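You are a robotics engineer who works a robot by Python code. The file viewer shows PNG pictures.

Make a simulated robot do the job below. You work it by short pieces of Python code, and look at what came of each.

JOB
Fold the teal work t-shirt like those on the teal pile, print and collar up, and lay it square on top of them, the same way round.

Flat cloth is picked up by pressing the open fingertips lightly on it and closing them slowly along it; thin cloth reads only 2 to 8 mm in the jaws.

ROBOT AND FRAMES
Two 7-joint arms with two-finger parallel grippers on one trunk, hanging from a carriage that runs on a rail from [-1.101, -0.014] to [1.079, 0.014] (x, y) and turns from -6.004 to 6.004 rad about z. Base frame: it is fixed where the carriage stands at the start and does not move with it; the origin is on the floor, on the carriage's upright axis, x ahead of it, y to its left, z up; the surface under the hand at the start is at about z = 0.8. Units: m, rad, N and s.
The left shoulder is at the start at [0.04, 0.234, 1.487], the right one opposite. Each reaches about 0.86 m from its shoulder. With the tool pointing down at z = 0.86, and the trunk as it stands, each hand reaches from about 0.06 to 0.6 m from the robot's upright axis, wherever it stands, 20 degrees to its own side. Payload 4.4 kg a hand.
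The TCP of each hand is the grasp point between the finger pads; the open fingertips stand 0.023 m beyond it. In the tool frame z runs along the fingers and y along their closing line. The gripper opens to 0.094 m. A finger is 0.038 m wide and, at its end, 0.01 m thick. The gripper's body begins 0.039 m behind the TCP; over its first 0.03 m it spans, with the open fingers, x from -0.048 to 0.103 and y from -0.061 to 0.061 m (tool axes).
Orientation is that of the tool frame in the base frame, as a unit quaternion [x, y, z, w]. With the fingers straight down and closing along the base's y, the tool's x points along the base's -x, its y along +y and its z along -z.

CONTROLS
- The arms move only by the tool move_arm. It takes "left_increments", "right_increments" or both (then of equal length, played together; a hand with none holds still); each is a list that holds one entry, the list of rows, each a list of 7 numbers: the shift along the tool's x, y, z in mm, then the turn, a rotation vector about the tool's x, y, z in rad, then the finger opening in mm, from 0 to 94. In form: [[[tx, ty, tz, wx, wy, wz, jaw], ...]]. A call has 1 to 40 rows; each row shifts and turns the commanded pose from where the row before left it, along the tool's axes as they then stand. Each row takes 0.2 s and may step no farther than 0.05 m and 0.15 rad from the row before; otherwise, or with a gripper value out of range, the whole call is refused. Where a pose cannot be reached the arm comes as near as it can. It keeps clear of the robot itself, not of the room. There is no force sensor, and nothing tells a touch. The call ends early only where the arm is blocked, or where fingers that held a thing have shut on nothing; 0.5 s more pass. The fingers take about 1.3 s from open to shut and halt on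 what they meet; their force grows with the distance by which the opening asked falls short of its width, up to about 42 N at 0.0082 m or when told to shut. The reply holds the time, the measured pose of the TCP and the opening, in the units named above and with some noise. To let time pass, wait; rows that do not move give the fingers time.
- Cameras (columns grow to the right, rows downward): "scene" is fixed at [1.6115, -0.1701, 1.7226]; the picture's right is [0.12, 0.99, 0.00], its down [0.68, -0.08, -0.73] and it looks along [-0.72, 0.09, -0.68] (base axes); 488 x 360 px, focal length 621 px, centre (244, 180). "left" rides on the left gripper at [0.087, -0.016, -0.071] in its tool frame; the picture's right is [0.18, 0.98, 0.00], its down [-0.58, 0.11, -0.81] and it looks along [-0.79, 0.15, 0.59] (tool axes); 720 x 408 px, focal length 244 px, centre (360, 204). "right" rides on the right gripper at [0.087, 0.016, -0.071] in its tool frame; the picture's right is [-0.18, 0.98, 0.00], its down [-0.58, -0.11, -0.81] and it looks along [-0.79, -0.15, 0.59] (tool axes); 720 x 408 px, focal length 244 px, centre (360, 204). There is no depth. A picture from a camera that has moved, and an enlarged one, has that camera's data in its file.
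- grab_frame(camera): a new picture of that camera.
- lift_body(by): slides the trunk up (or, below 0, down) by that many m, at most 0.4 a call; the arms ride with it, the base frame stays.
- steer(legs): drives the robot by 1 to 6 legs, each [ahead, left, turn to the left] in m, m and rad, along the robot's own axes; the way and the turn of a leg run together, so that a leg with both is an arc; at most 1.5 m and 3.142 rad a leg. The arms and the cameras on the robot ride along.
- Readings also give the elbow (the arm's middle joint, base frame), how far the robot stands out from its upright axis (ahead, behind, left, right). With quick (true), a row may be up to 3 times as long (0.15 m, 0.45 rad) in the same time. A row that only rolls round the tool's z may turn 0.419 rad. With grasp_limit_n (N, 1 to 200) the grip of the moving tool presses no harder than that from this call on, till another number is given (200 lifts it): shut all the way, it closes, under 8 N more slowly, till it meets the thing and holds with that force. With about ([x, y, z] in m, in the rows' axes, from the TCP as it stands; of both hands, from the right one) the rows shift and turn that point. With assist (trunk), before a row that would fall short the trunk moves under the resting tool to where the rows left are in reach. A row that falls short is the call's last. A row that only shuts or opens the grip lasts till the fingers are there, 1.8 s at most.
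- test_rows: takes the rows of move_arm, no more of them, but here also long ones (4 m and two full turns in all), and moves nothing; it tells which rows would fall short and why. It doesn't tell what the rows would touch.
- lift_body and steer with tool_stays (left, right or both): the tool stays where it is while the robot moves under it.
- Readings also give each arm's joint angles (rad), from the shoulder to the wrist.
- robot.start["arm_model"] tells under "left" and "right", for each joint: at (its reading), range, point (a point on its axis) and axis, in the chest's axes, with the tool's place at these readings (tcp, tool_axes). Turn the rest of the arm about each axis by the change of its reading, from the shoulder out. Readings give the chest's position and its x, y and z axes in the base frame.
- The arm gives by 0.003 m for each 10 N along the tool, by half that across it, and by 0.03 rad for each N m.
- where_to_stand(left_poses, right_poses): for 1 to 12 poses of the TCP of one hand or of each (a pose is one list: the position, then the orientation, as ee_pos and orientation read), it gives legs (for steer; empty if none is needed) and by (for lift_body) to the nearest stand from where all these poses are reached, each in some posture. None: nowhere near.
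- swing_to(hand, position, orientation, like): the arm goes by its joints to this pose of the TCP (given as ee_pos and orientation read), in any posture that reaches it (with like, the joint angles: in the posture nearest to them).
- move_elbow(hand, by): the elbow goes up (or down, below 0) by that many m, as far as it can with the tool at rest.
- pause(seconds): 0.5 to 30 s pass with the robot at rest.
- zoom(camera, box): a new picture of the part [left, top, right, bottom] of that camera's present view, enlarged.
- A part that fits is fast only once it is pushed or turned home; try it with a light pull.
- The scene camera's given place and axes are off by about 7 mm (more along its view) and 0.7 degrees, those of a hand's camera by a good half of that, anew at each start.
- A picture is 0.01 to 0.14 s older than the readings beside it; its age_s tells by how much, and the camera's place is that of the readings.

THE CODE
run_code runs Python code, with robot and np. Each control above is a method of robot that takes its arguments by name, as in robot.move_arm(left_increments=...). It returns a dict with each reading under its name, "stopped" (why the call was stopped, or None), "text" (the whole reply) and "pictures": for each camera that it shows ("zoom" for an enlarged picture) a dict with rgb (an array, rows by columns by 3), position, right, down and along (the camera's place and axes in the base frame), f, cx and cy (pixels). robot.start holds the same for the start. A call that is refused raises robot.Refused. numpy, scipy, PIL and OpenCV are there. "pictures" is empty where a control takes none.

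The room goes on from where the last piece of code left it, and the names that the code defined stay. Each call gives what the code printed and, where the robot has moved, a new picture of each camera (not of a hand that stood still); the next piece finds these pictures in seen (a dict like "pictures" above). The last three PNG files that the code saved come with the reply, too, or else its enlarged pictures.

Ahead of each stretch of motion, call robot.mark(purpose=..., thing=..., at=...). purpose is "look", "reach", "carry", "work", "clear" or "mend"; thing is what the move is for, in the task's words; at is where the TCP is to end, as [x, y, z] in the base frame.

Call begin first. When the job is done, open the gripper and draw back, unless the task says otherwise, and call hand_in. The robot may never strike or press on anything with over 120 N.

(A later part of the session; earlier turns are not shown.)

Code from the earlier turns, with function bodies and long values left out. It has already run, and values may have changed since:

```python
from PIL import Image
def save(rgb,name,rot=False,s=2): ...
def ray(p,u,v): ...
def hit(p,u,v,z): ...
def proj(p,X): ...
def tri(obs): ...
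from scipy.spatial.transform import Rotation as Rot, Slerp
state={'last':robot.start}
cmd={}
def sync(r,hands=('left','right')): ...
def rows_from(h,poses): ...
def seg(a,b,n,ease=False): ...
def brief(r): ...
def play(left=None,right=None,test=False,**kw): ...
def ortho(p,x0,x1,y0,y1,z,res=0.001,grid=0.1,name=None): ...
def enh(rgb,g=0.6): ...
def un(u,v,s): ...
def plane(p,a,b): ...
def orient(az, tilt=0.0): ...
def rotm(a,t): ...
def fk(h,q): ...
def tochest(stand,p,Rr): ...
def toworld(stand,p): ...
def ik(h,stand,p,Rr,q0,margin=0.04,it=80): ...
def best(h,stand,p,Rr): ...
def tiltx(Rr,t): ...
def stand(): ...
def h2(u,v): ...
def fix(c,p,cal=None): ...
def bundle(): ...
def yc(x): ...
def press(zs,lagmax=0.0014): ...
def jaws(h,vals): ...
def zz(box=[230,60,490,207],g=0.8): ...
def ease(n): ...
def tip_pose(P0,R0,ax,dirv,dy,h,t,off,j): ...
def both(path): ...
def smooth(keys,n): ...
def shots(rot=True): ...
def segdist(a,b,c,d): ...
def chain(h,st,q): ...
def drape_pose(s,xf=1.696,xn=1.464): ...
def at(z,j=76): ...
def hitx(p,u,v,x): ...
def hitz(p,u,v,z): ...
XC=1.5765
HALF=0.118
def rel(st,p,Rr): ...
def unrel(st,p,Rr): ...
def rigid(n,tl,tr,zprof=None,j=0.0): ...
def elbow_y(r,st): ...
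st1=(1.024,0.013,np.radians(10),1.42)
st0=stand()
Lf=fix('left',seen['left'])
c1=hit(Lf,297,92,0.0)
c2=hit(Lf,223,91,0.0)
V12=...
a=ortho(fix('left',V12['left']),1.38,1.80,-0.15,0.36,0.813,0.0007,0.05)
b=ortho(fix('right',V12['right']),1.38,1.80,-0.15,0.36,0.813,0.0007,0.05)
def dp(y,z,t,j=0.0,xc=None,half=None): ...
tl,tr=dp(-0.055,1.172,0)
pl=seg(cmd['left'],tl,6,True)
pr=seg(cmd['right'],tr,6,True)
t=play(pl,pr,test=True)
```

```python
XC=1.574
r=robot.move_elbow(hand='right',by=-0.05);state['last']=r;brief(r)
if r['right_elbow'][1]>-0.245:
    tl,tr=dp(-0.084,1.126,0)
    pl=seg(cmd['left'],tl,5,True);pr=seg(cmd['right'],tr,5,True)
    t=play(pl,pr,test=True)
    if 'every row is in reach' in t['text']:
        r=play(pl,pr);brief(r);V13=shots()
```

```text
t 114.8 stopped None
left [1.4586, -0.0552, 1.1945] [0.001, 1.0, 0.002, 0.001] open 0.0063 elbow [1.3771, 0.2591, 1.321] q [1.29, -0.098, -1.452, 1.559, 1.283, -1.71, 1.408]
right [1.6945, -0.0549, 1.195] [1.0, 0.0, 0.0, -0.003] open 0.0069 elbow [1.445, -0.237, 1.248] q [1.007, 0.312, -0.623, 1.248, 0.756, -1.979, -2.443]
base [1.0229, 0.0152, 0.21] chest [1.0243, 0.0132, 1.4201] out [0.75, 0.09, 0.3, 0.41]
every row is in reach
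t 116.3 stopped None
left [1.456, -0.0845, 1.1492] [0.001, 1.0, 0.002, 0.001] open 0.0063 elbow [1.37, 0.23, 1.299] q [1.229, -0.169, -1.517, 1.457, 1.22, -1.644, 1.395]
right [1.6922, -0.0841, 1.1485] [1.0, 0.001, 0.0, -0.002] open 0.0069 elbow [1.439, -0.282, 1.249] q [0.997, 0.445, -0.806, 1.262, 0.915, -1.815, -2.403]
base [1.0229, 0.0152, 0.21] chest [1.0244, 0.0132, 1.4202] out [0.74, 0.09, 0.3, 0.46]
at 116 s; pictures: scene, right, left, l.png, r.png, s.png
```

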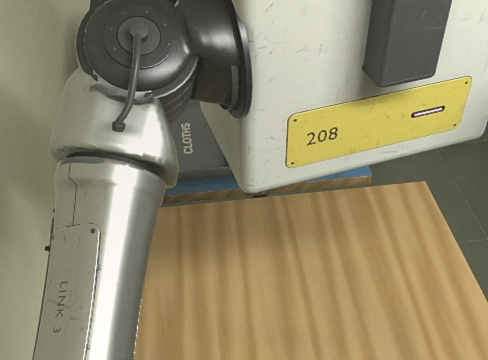

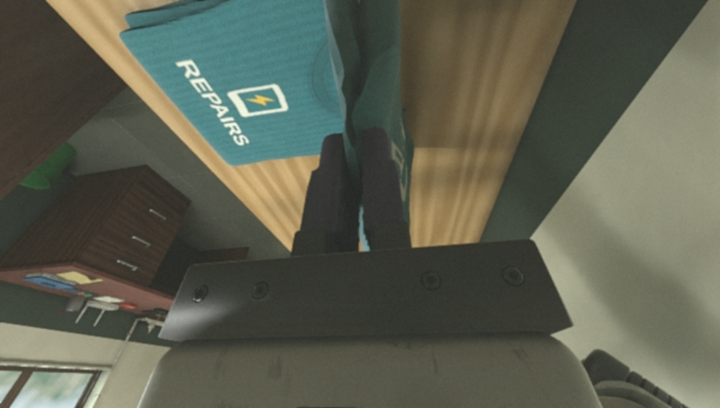

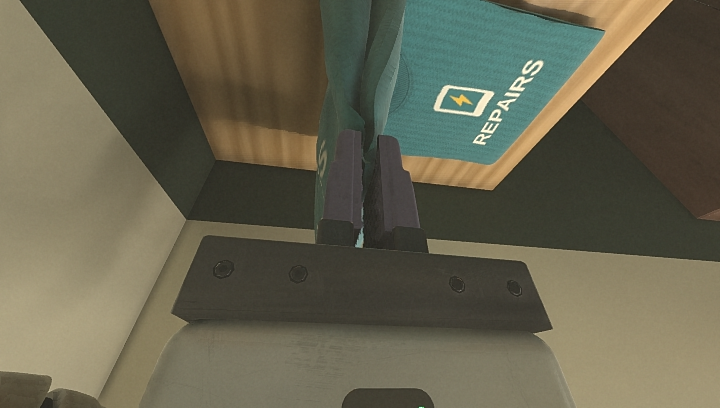

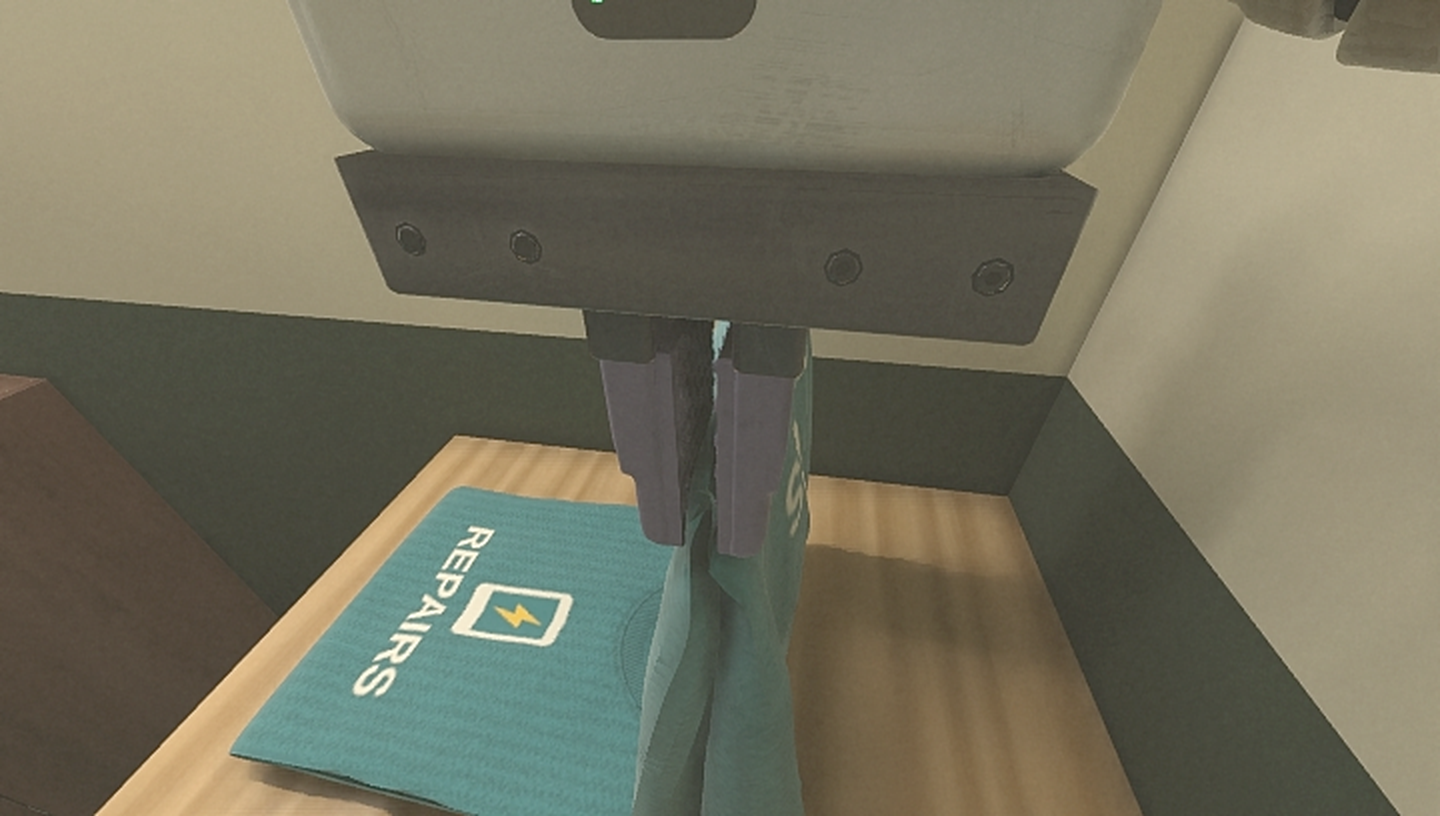

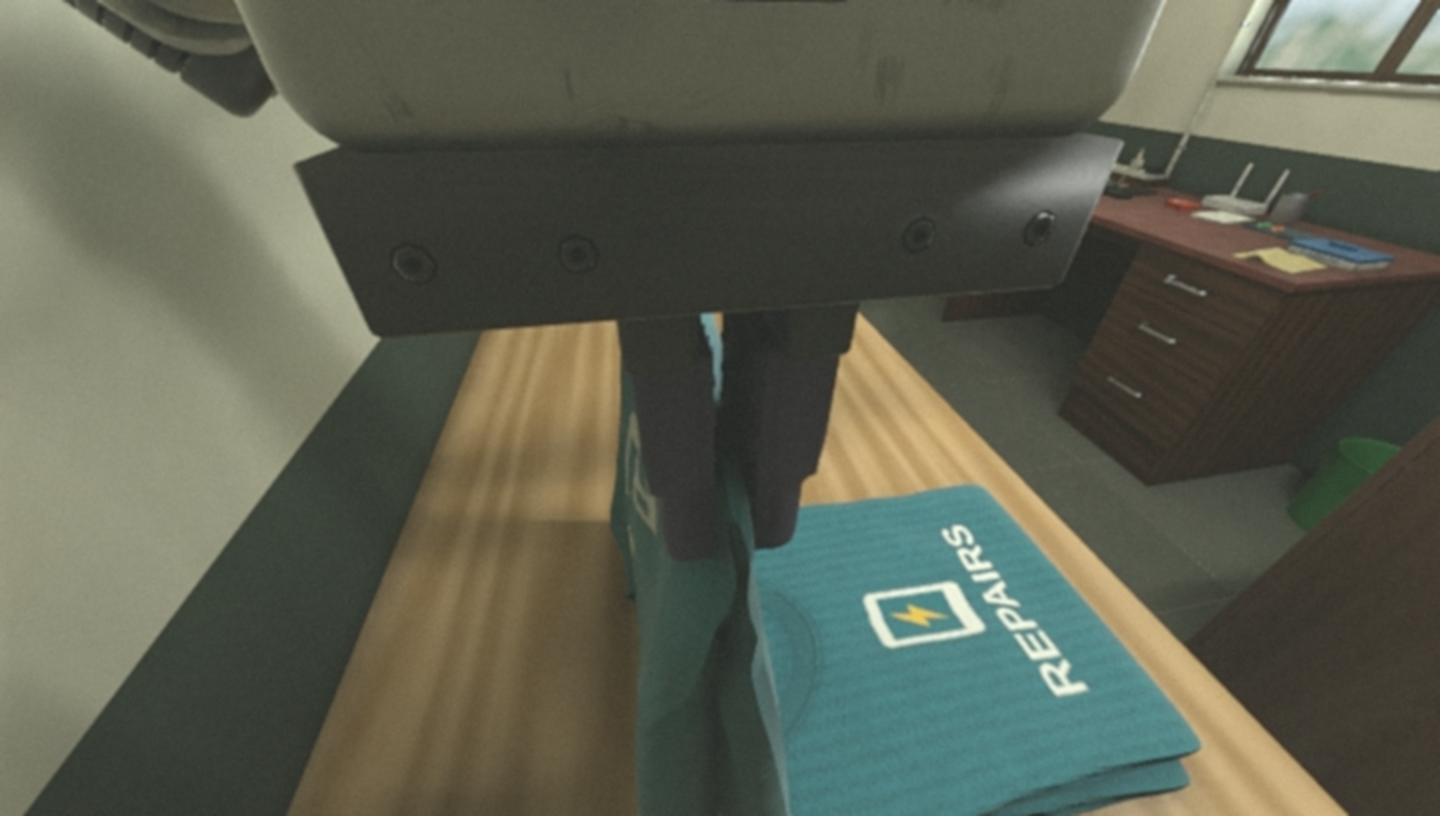

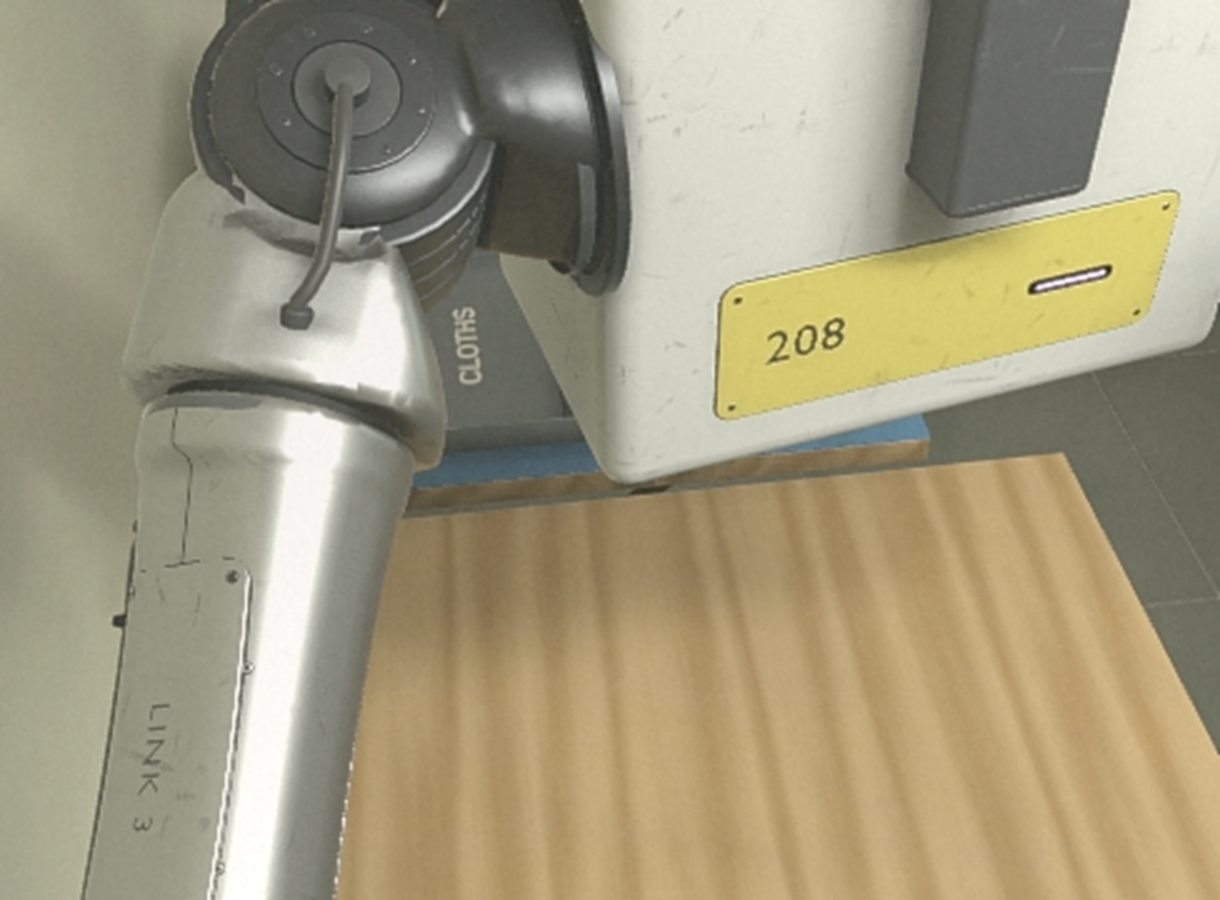

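```python
def drape(keys,n,j=0.0):
    P_=[dp(y,z,t,j) for y,z,t in smooth(keys,n)];return [p[0] for p in P_],[p[1] for p in P_]
keys=[(-0.084,1.126,0),(-0.068,1.106,-0.02),(-0.035,1.084,-0.05),(0.02,1.058,-0.11),(0.07,1.024,-0.17)]
pl,pr=drape(keys,14)
t=play(pl,pr,test=True)
if 'every row is in reach' in t['text']:
    r=play(pl,pr);brief(r);V14=shots()
```

```text
every row is in reach
t 121.8 stopped None
left [1.4561, 0.0739, 1.0471] [-0.001, 0.996, -0.084, 0.001] open 0.0063 elbow [1.312, 0.393, 1.24] q [1.056, 0.29, -1.539, 1.691, 1.127, -1.358, 1.192]
right [1.6913, 0.0737, 1.0469] [0.997, 0.001, 0.0, 0.082] open 0.0069 elbow [1.436, -0.095, 1.265] q [1.098, -0.044, -0.997, 0.569, 0.712, -1.564, -2.41]
base [1.0229, 0.0153, 0.21] chest [1.0244, 0.0131, 1.4201] out [0.78, 0.09, 0.37, 0.3]
at 122 s; pictures: scene, right, left, l.png, r.png, s.png
```

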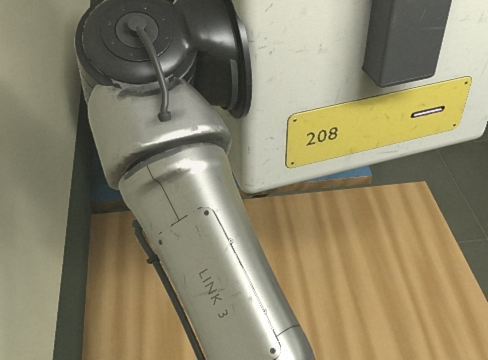

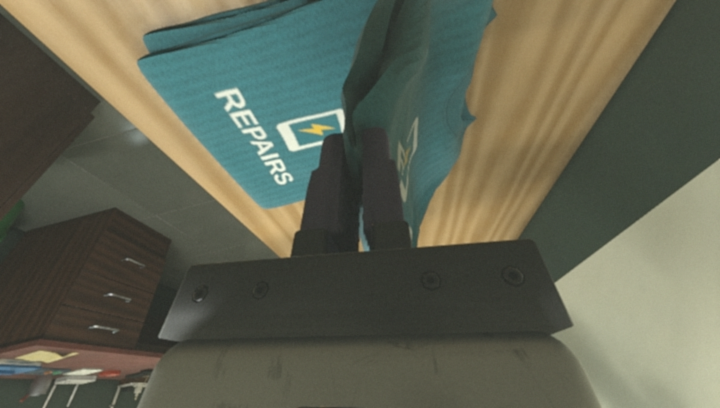

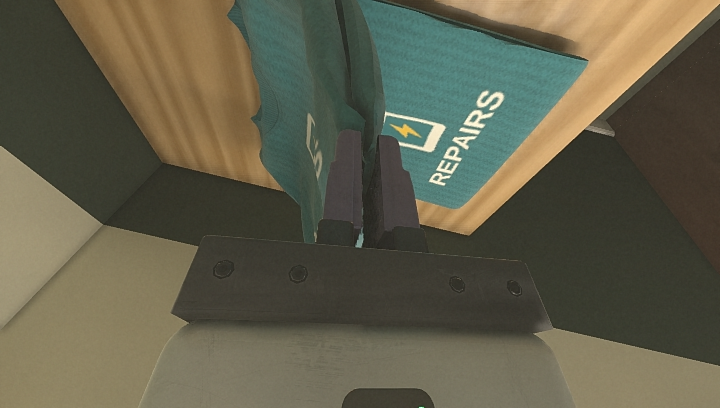

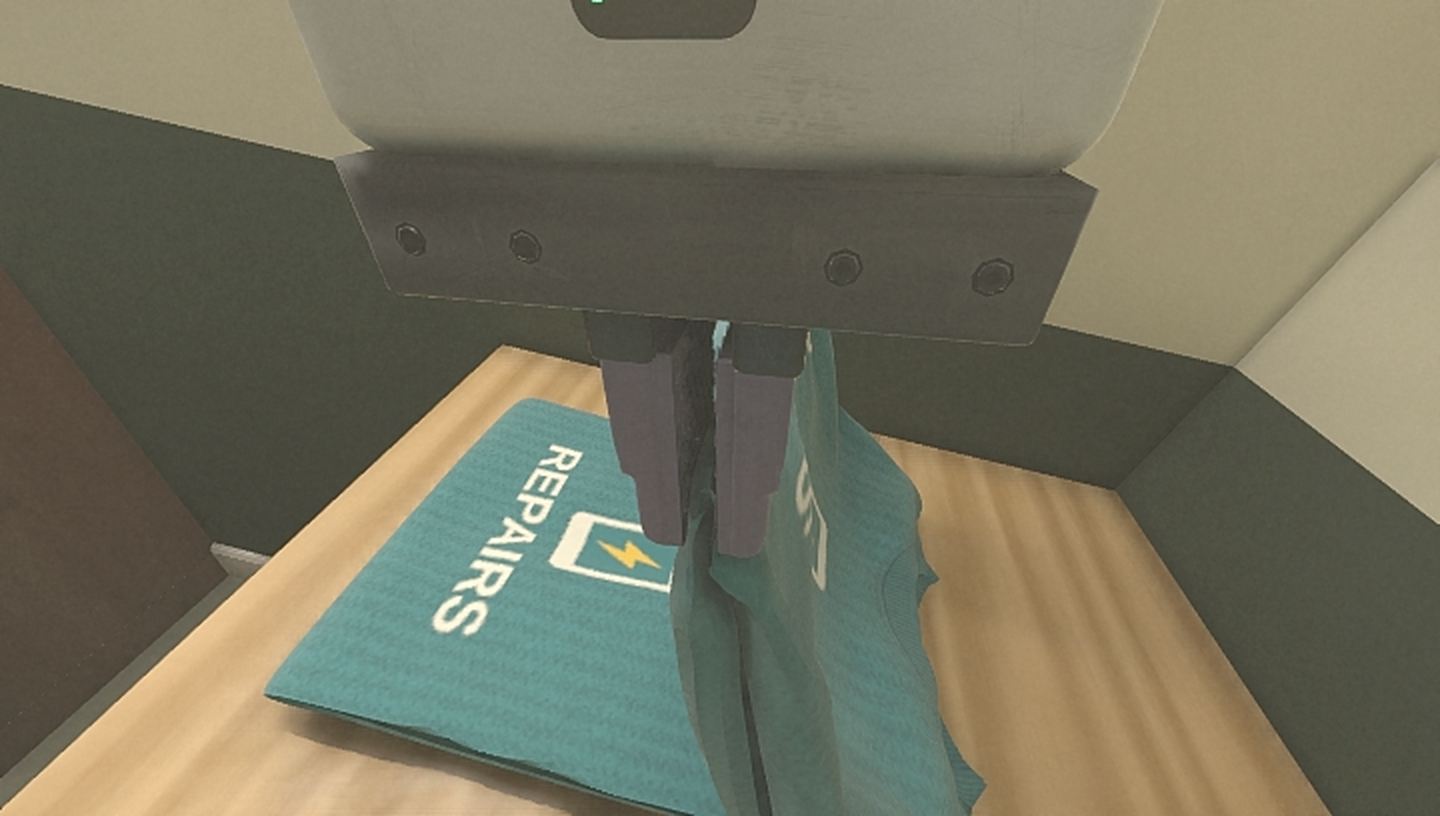

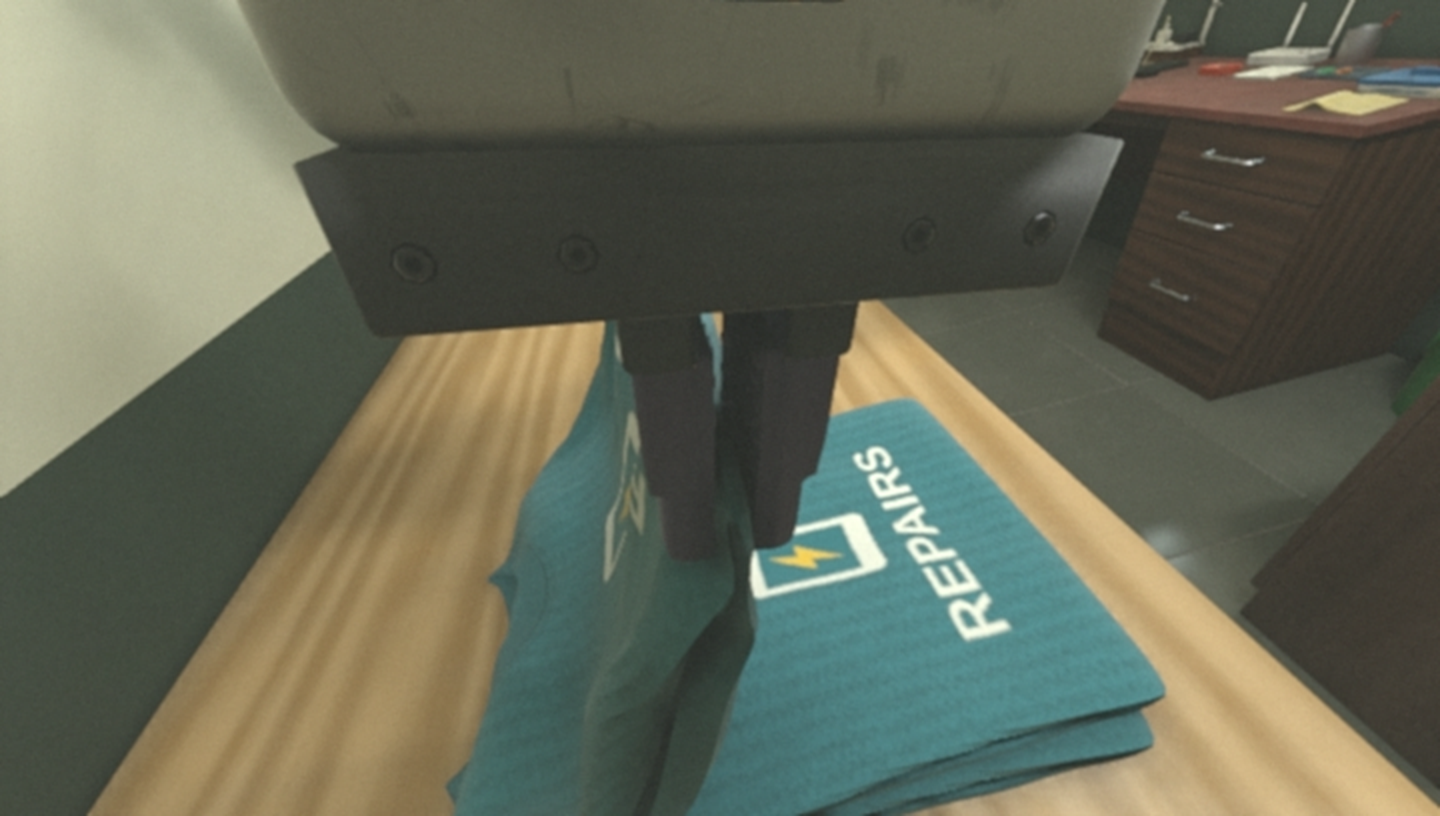

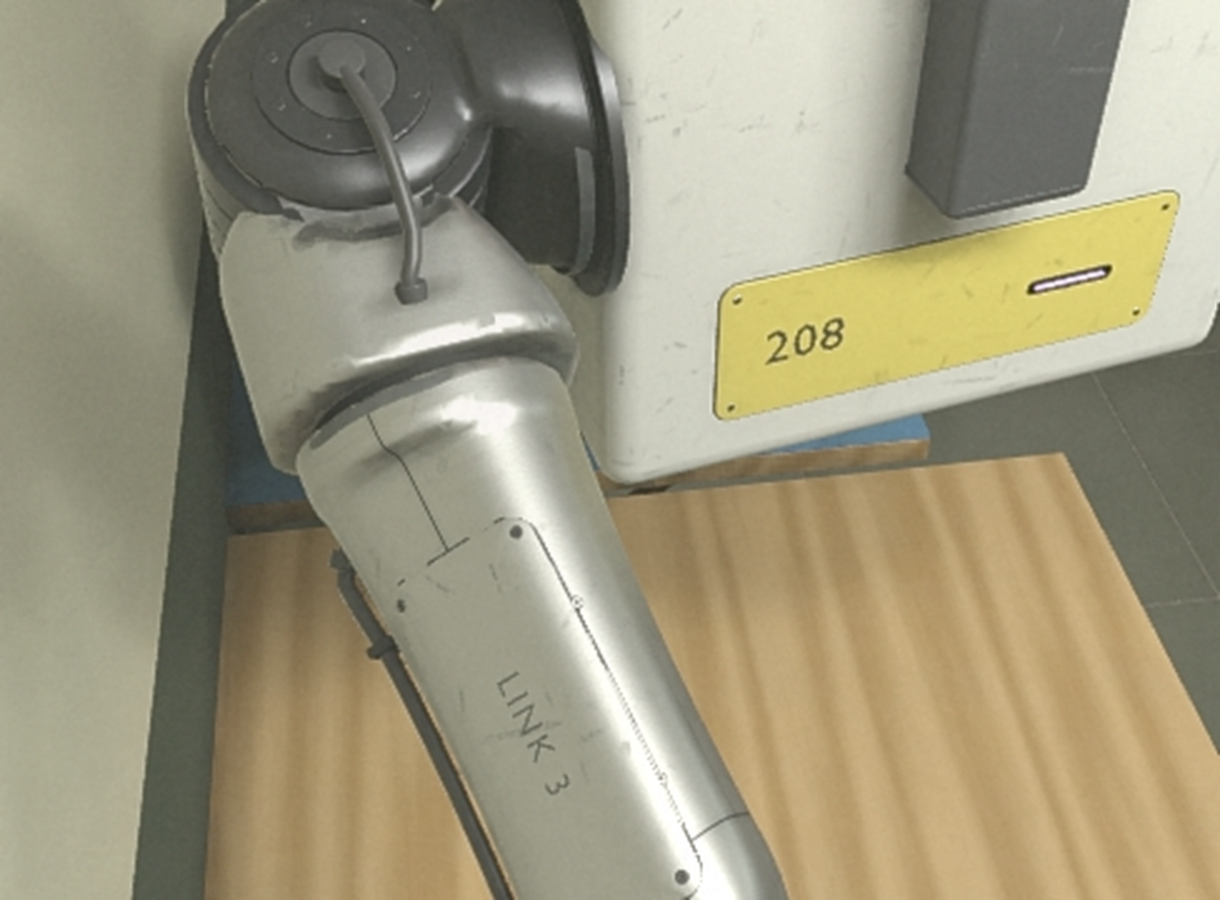

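```python
Lf=fix('left',V14['left']);Rf=fix('right',V14['right'])
print('far neck',tri([(Lf,*un(940,580,2)),(Rf,*un(447,785,2))]));print('near neck',tri([(Lf,*un(986,786,2)),(Rf,*un(489,578,2))]))
a=robot.zoom(camera='left',box=[180,0,460,220])['pictures']['zoom'];save(enh(a['rgb'],0.65),'zl.png',True,2)
b=robot.zoom(camera='right',box=[290,0,570,230])['pictures']['zoom'];save(enh(b['rgb'],0.65),'zr.png',True,2)
```

```text
far neck (array([ 1.6464, -0.1315,  0.7851]), [array([ 0.4, -0. ]), array([ 0.6, -0. ])])
near neck (array([ 1.4994, -0.1336,  0.7853]), [array([0.4, 0. ]), array([0.3, 0. ])])
at 122 s; pictures: zl.png, zr.png
```

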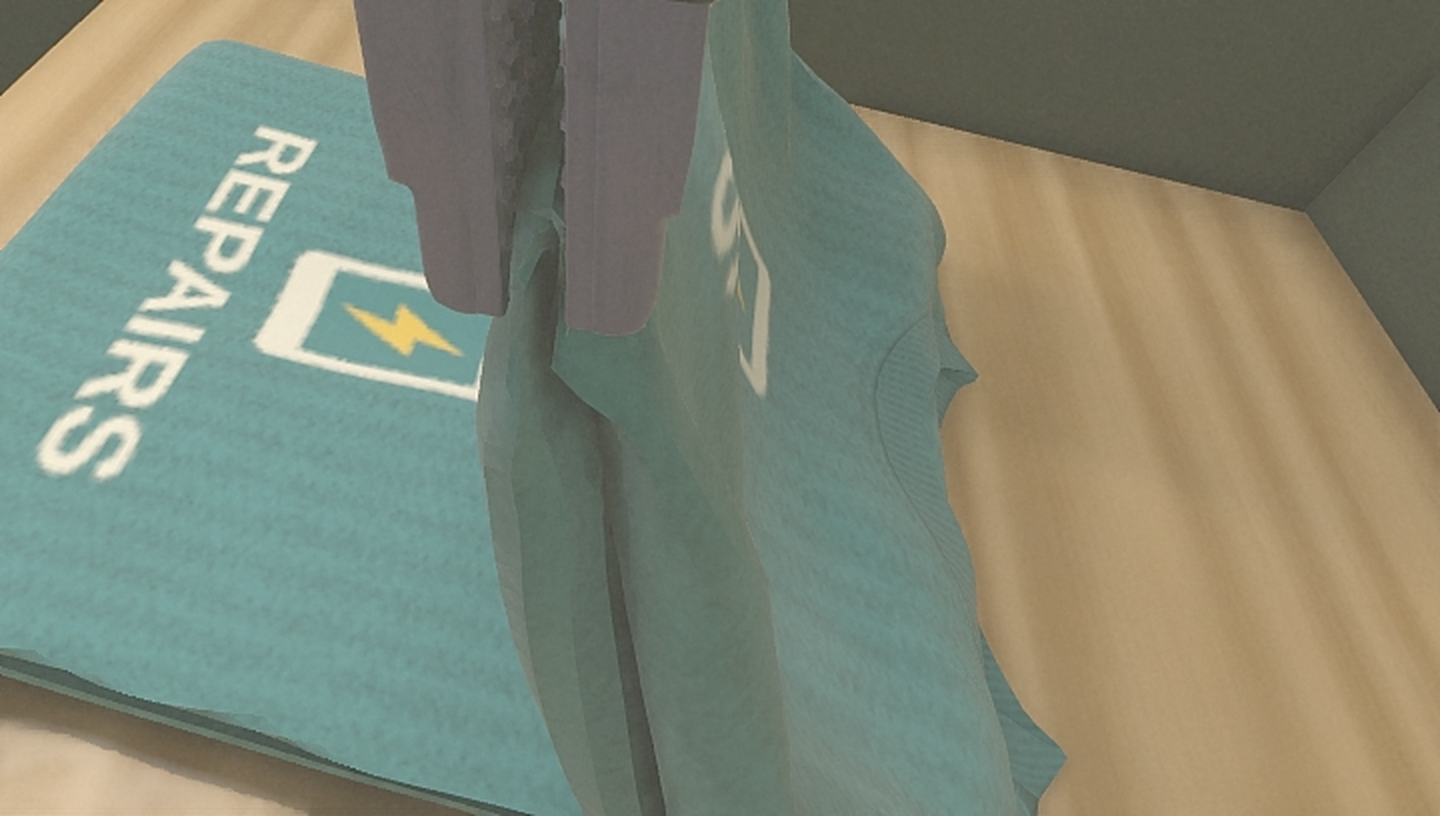

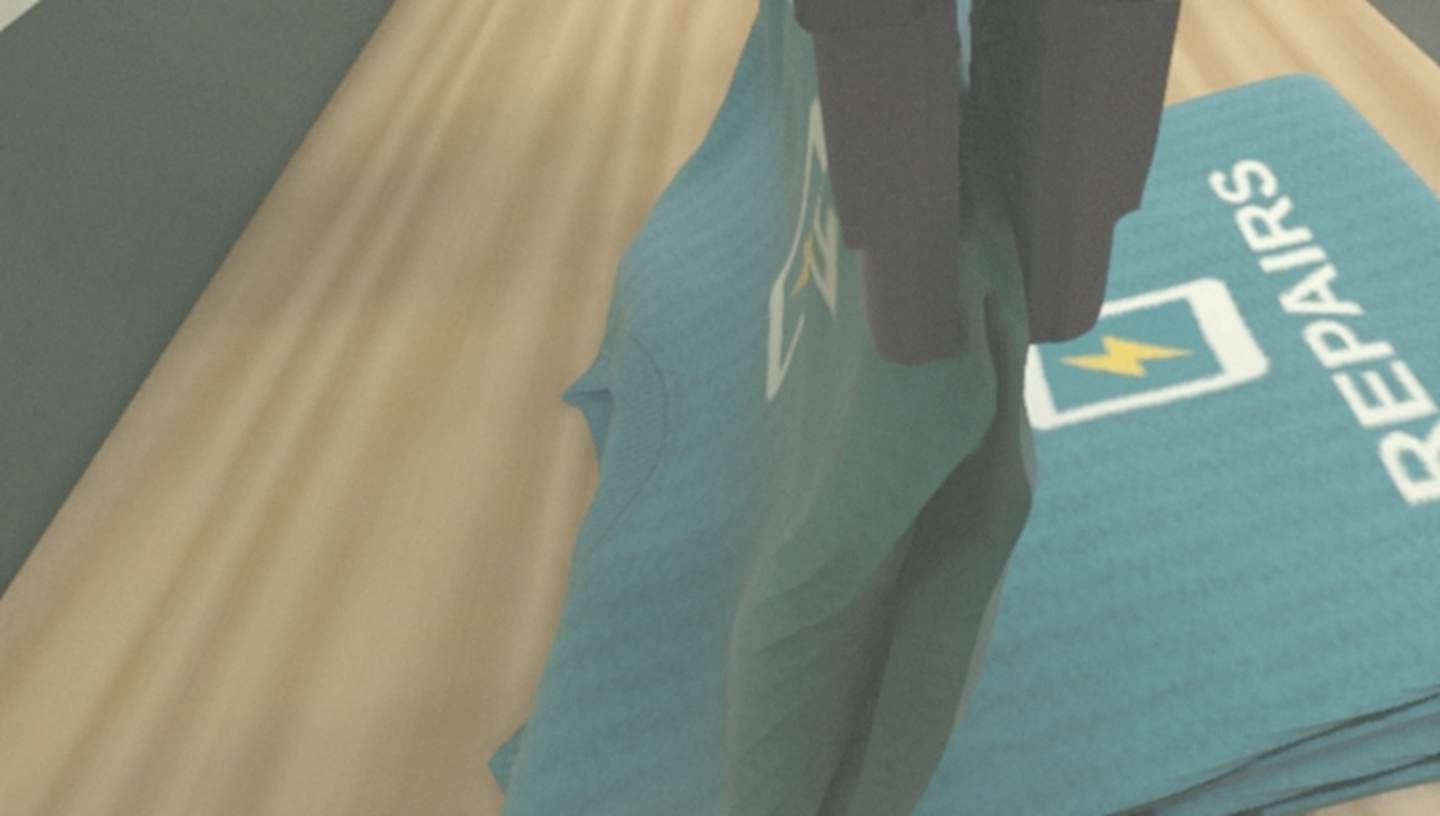

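```python
hd=state['last']['robot x, y, heading'][2]
r=robot.steer(legs=[[float(0.052*np.cos(hd-0.0128)),float(-0.052*np.sin(hd-0.0128)),0],[0,0,float(np.radians(42)-hd)]],tool_stays='both');state['last']=r;brief(r)
if not r['stopped']:
    r=robot.lift_body(by=-0.2,tool_stays='both');state['last']=r;brief(r)
print(r['text'])
keys=[(0.07,1.024,-0.17),(0.105,0.998,-0.22),(0.19,0.914,-0.4),(0.238,0.858,-0.52),(0.256,0.836,-0.55)]
pl,pr=drape(keys,16)
t=play(pl,pr,test=True)
```

```text
t 128.6 stopped None
left [1.4563, 0.0706, 1.047] [0.005, 0.996, -0.085, -0.002] open 0.0063 elbow [1.248, 0.348, 1.233] q [1.033, -0.178, -1.655, 1.47, 1.147, -1.403, 0.937]
right [1.6921, 0.0683, 1.0464] [0.996, -0.003, -0.001, 0.085] open 0.0069 elbow [1.559, -0.203, 1.202] q [0.6, 0.773, -0.707, 1.595, 0.883, -1.801, -1.918]
base [1.0768, 0.0148, 0.725] chest [1.0758, 0.0134, 1.4209] out [0.59, 0.09, 0.3, 0.57]
t 132.0 stopped None
left [1.456, 0.0705, 1.0482] [0.005, 0.996, -0.085, -0.001] open 0.0063 elbow [1.283, 0.364, 1.13] q [1.292, -0.211, -1.379, 1.662, 1.395, -1.688, 1.094]
right [1.6917, 0.0683, 1.0477] [0.996, -0.003, 0.0, 0.084] open 0.0069 elbow [1.616, -0.212, 1.126] q [1.065, 0.955, -0.916, 1.784, 1.307, -2.014, -1.723]
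base [1.0768, 0.0148, 0.725] chest [1.0758, 0.0134, 1.2234] out [0.59, 0.09, 0.3, 0.61]
clock: 132.0
left_ee_pos: [1.456, 0.0705, 1.0482]
left_orientation: [0.005, 0.996, -0.085, -0.001]
left_opening: 0.0063
left_joint angles: [1.292, -0.211, -1.379, 1.662, 1.395, -1.688, 1.094]
left_elbow: [1.283, 0.364, 1.13]
right_ee_pos: [1.6917, 0.0683, 1.0477]
right_orientation: [0.996, -0.003, 0.0, 0.084]
right_opening: 0.0069
right_joint angles: [1.065, 0.955, -0.916, 1.784, 1.307, -2.014, -1.723]
right_elbow: [1.616, -0.212, 1.126]
trunk travel left (down, up): [-0.358, 0.412]
robot x, y, heading: [1.0768, 0.0148, 0.725]
stands out: [0.59, 0.09, 0.3, 0.61]
chest position: [1.0758, 0.0134, 1.2234]
chest axes: [[0.7503, 0.6611, 0.0], [-0.6611, 0.7503, 0.0], [0.0, 0.0, 1.0]]
every row is in reach
at 132 s; pictures: scene, right
```

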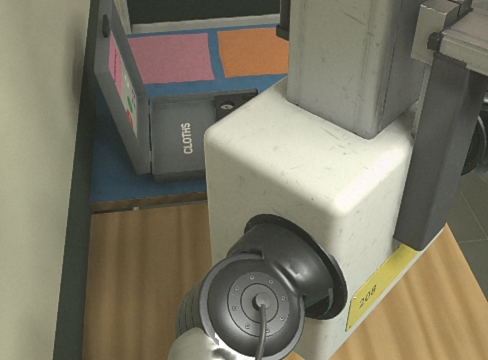

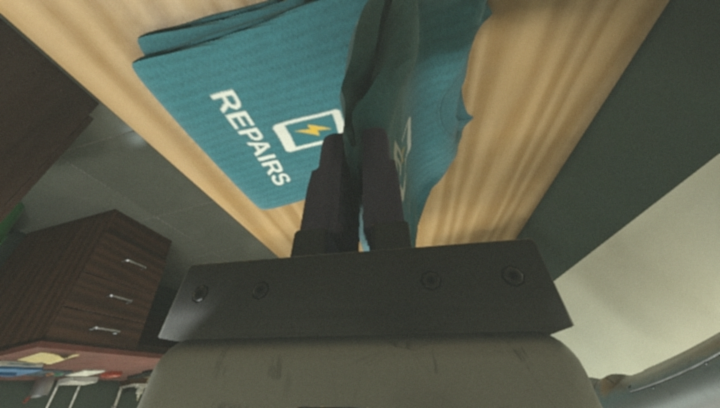

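```python
sync(state['last']);cmd['left'][2]=cmd['right'][2]=0.0
pl,pr=drape(keys,18)
t=play(pl,pr,test=True)
if 'every row is in reach' in t['text']:
    r=play(pl,pr);brief(r);V15=shots()
    a=ortho(fix('left',V15['left']),1.36,1.80,-0.17,0.36,0.835,0.0007,0.05);b=ortho(fix('right',V15['right']),1.36,1.80,-0.17,0.36,0.835,0.0007,0.05)
    Image.fromarray(np.hstack([a,b])).save('s.png')
```

```text
every row is in reach
t 136.7 stopped None
left [1.456, 0.2677, 0.855] [0.0, 0.963, -0.271, -0.001] open 0.0063 elbow [1.147, 0.457, 1.011] q [0.948, 0.218, -1.316, 1.428, 1.468, -1.365, 0.354]
right [1.6925, 0.2677, 0.8548] [0.962, -0.002, -0.002, 0.273] open 0.0069 elbow [1.538, 0.085, 1.098] q [1.237, 0.129, -1.6, 0.531, 1.244, -1.761, -1.977]
base [1.0768, 0.0148, 0.725] chest [1.0759, 0.0134, 1.2219] out [0.75, 0.09, 0.36, 0.32]
at 137 s; pictures: scene, right, left, l.png, r.png, s.png
```

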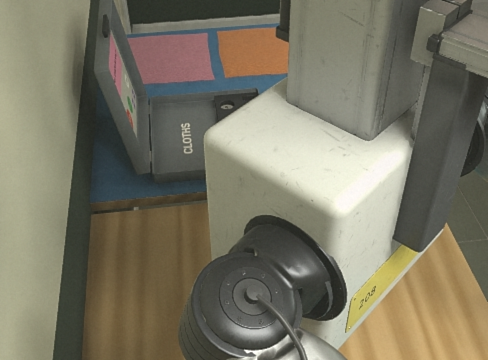

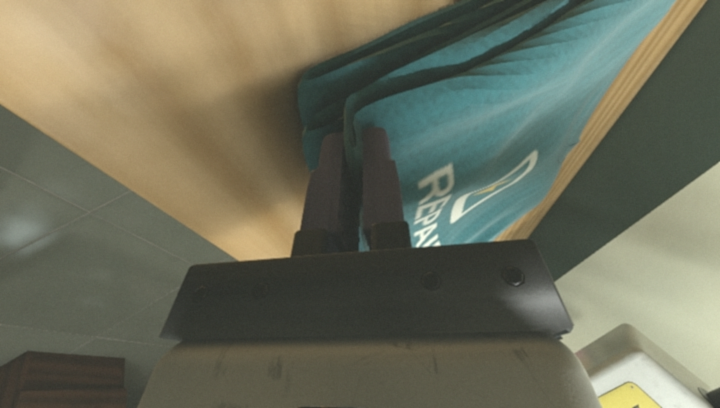

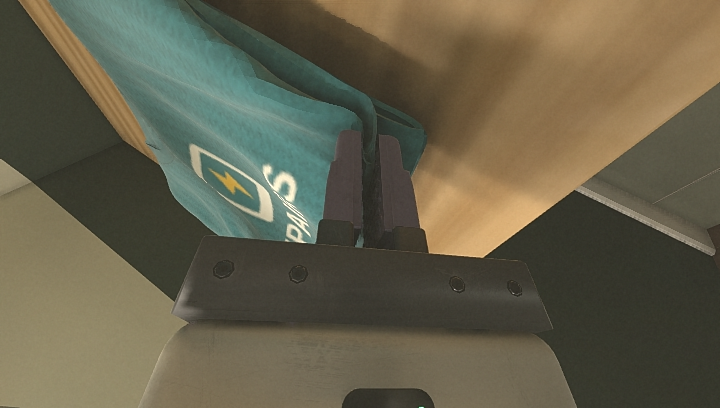

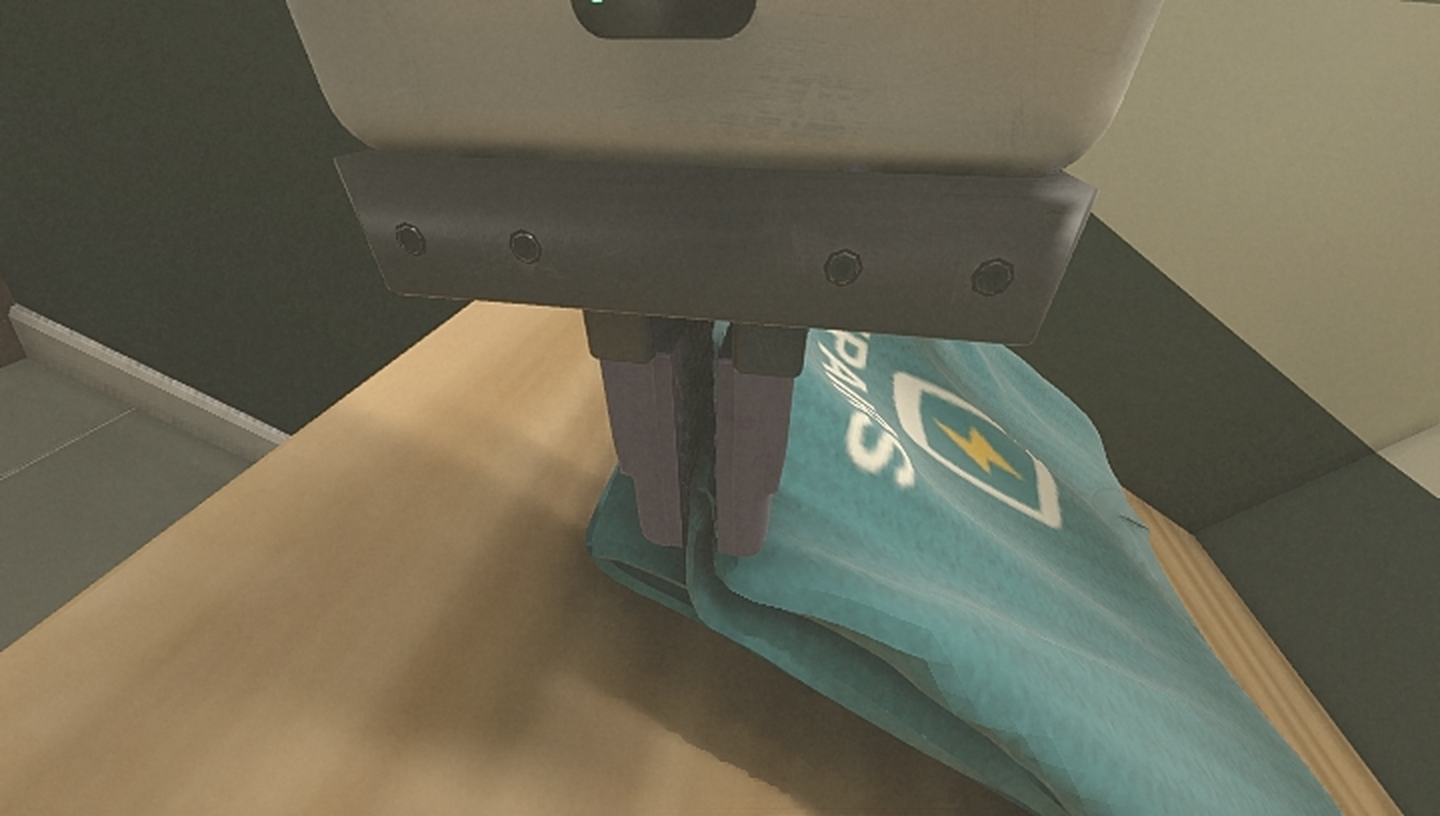

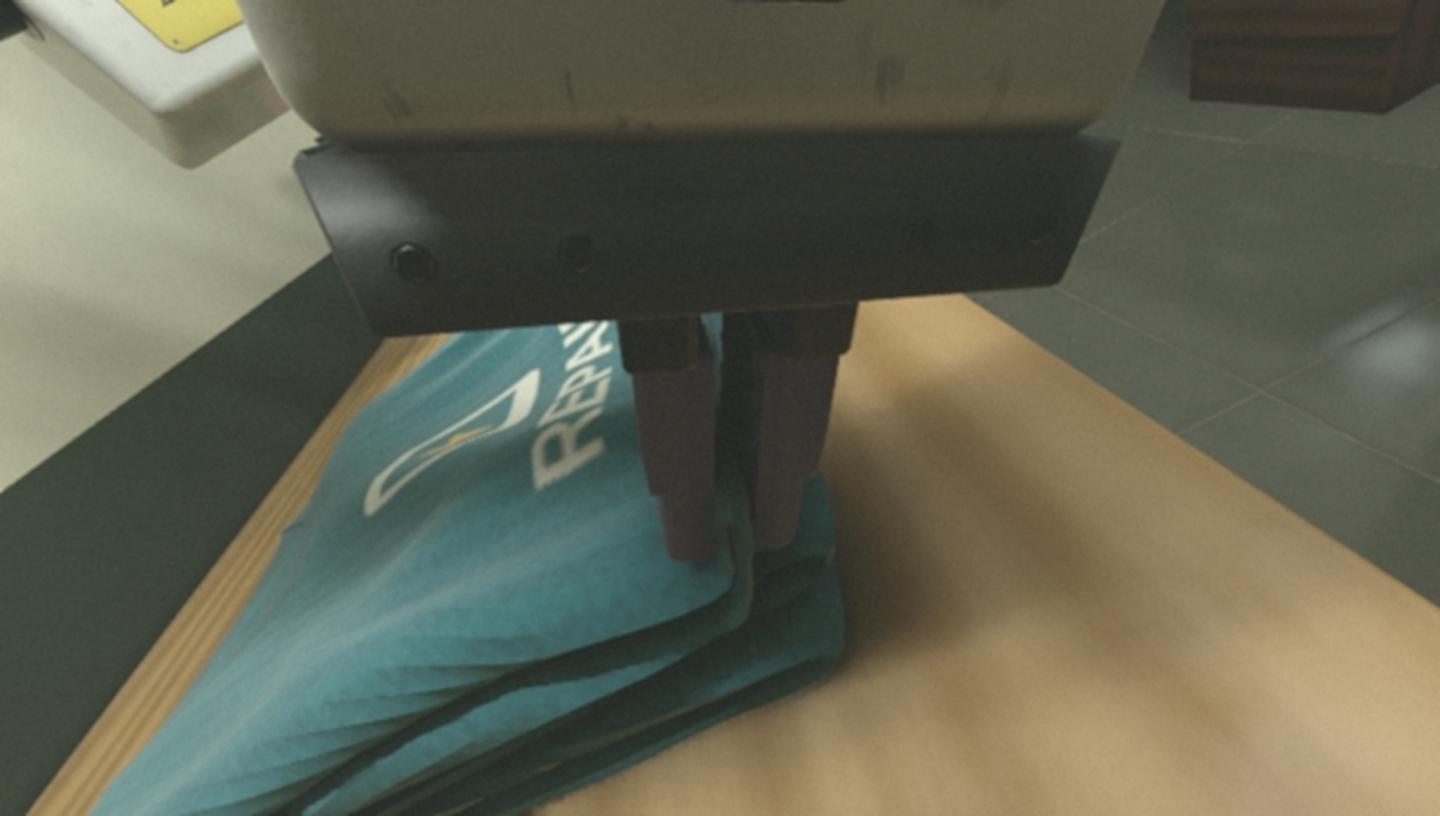

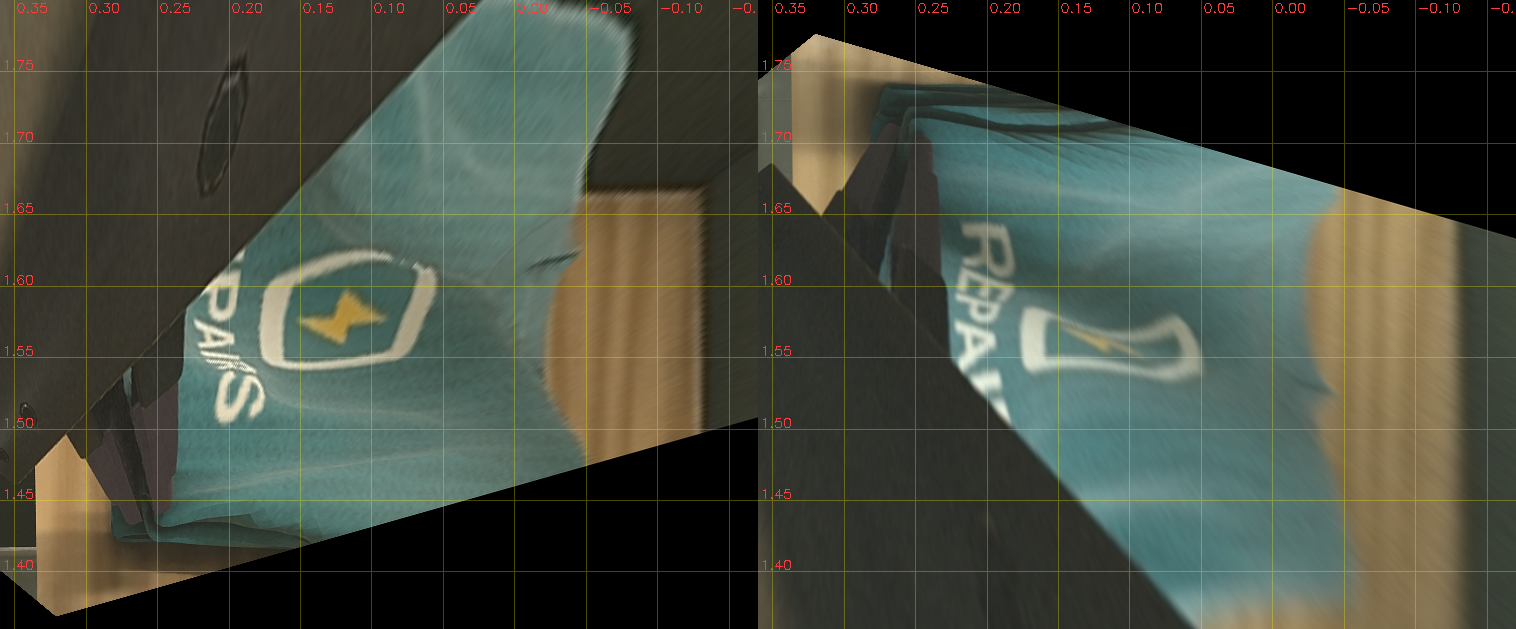

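```python
Lf=fix('left',V15['left']);Rf=fix('right',V15['right'])
def hity(p,u,v,y):
    o,d=ray(p,u,v);return o+d*(y-o[1])/d[1]
for y in(-0.02,-0.04):
    print('far sh',hity(Lf,*un(1092,420,2),y),'near sh',hity(Rf,*un(350,420,2),y))
print('far neck',hity(Lf,*un(1148,530,2),-0.075),'near neck',hity(Rf,*un(283,533,2),-0.075))
print('phone top',tri([(Lf,*un(1060,528,2)),(Rf,*un(372,482,2))]))
a=robot.zoom(camera='left',box=[60,60,340,250])['pictures']['zoom'];save(enh(a['rgb'],0.75),'zl.png',True,2)
b=robot.zoom(camera='right',box=[400,0,700,250])['pictures']['zoom'];save(enh(b['rgb'],0.7),'zr.png',True,2)
```

```text
far sh [ 1.705  -0.02    0.8506] near sh [ 1.4339 -0.02    0.8449]
far sh [ 1.7267 -0.04    0.8458] near sh [ 1.4118 -0.04    0.8398]
far neck [ 1.646  -0.075   0.8262] near neck [ 1.4998 -0.075   0.8252]
phone top (array([1.5581, 0.067 , 0.8367]), [array([-5.1,  1.4]), array([-4.8, -1.3])])
at 137 s; pictures: zl.png, zr.png
```

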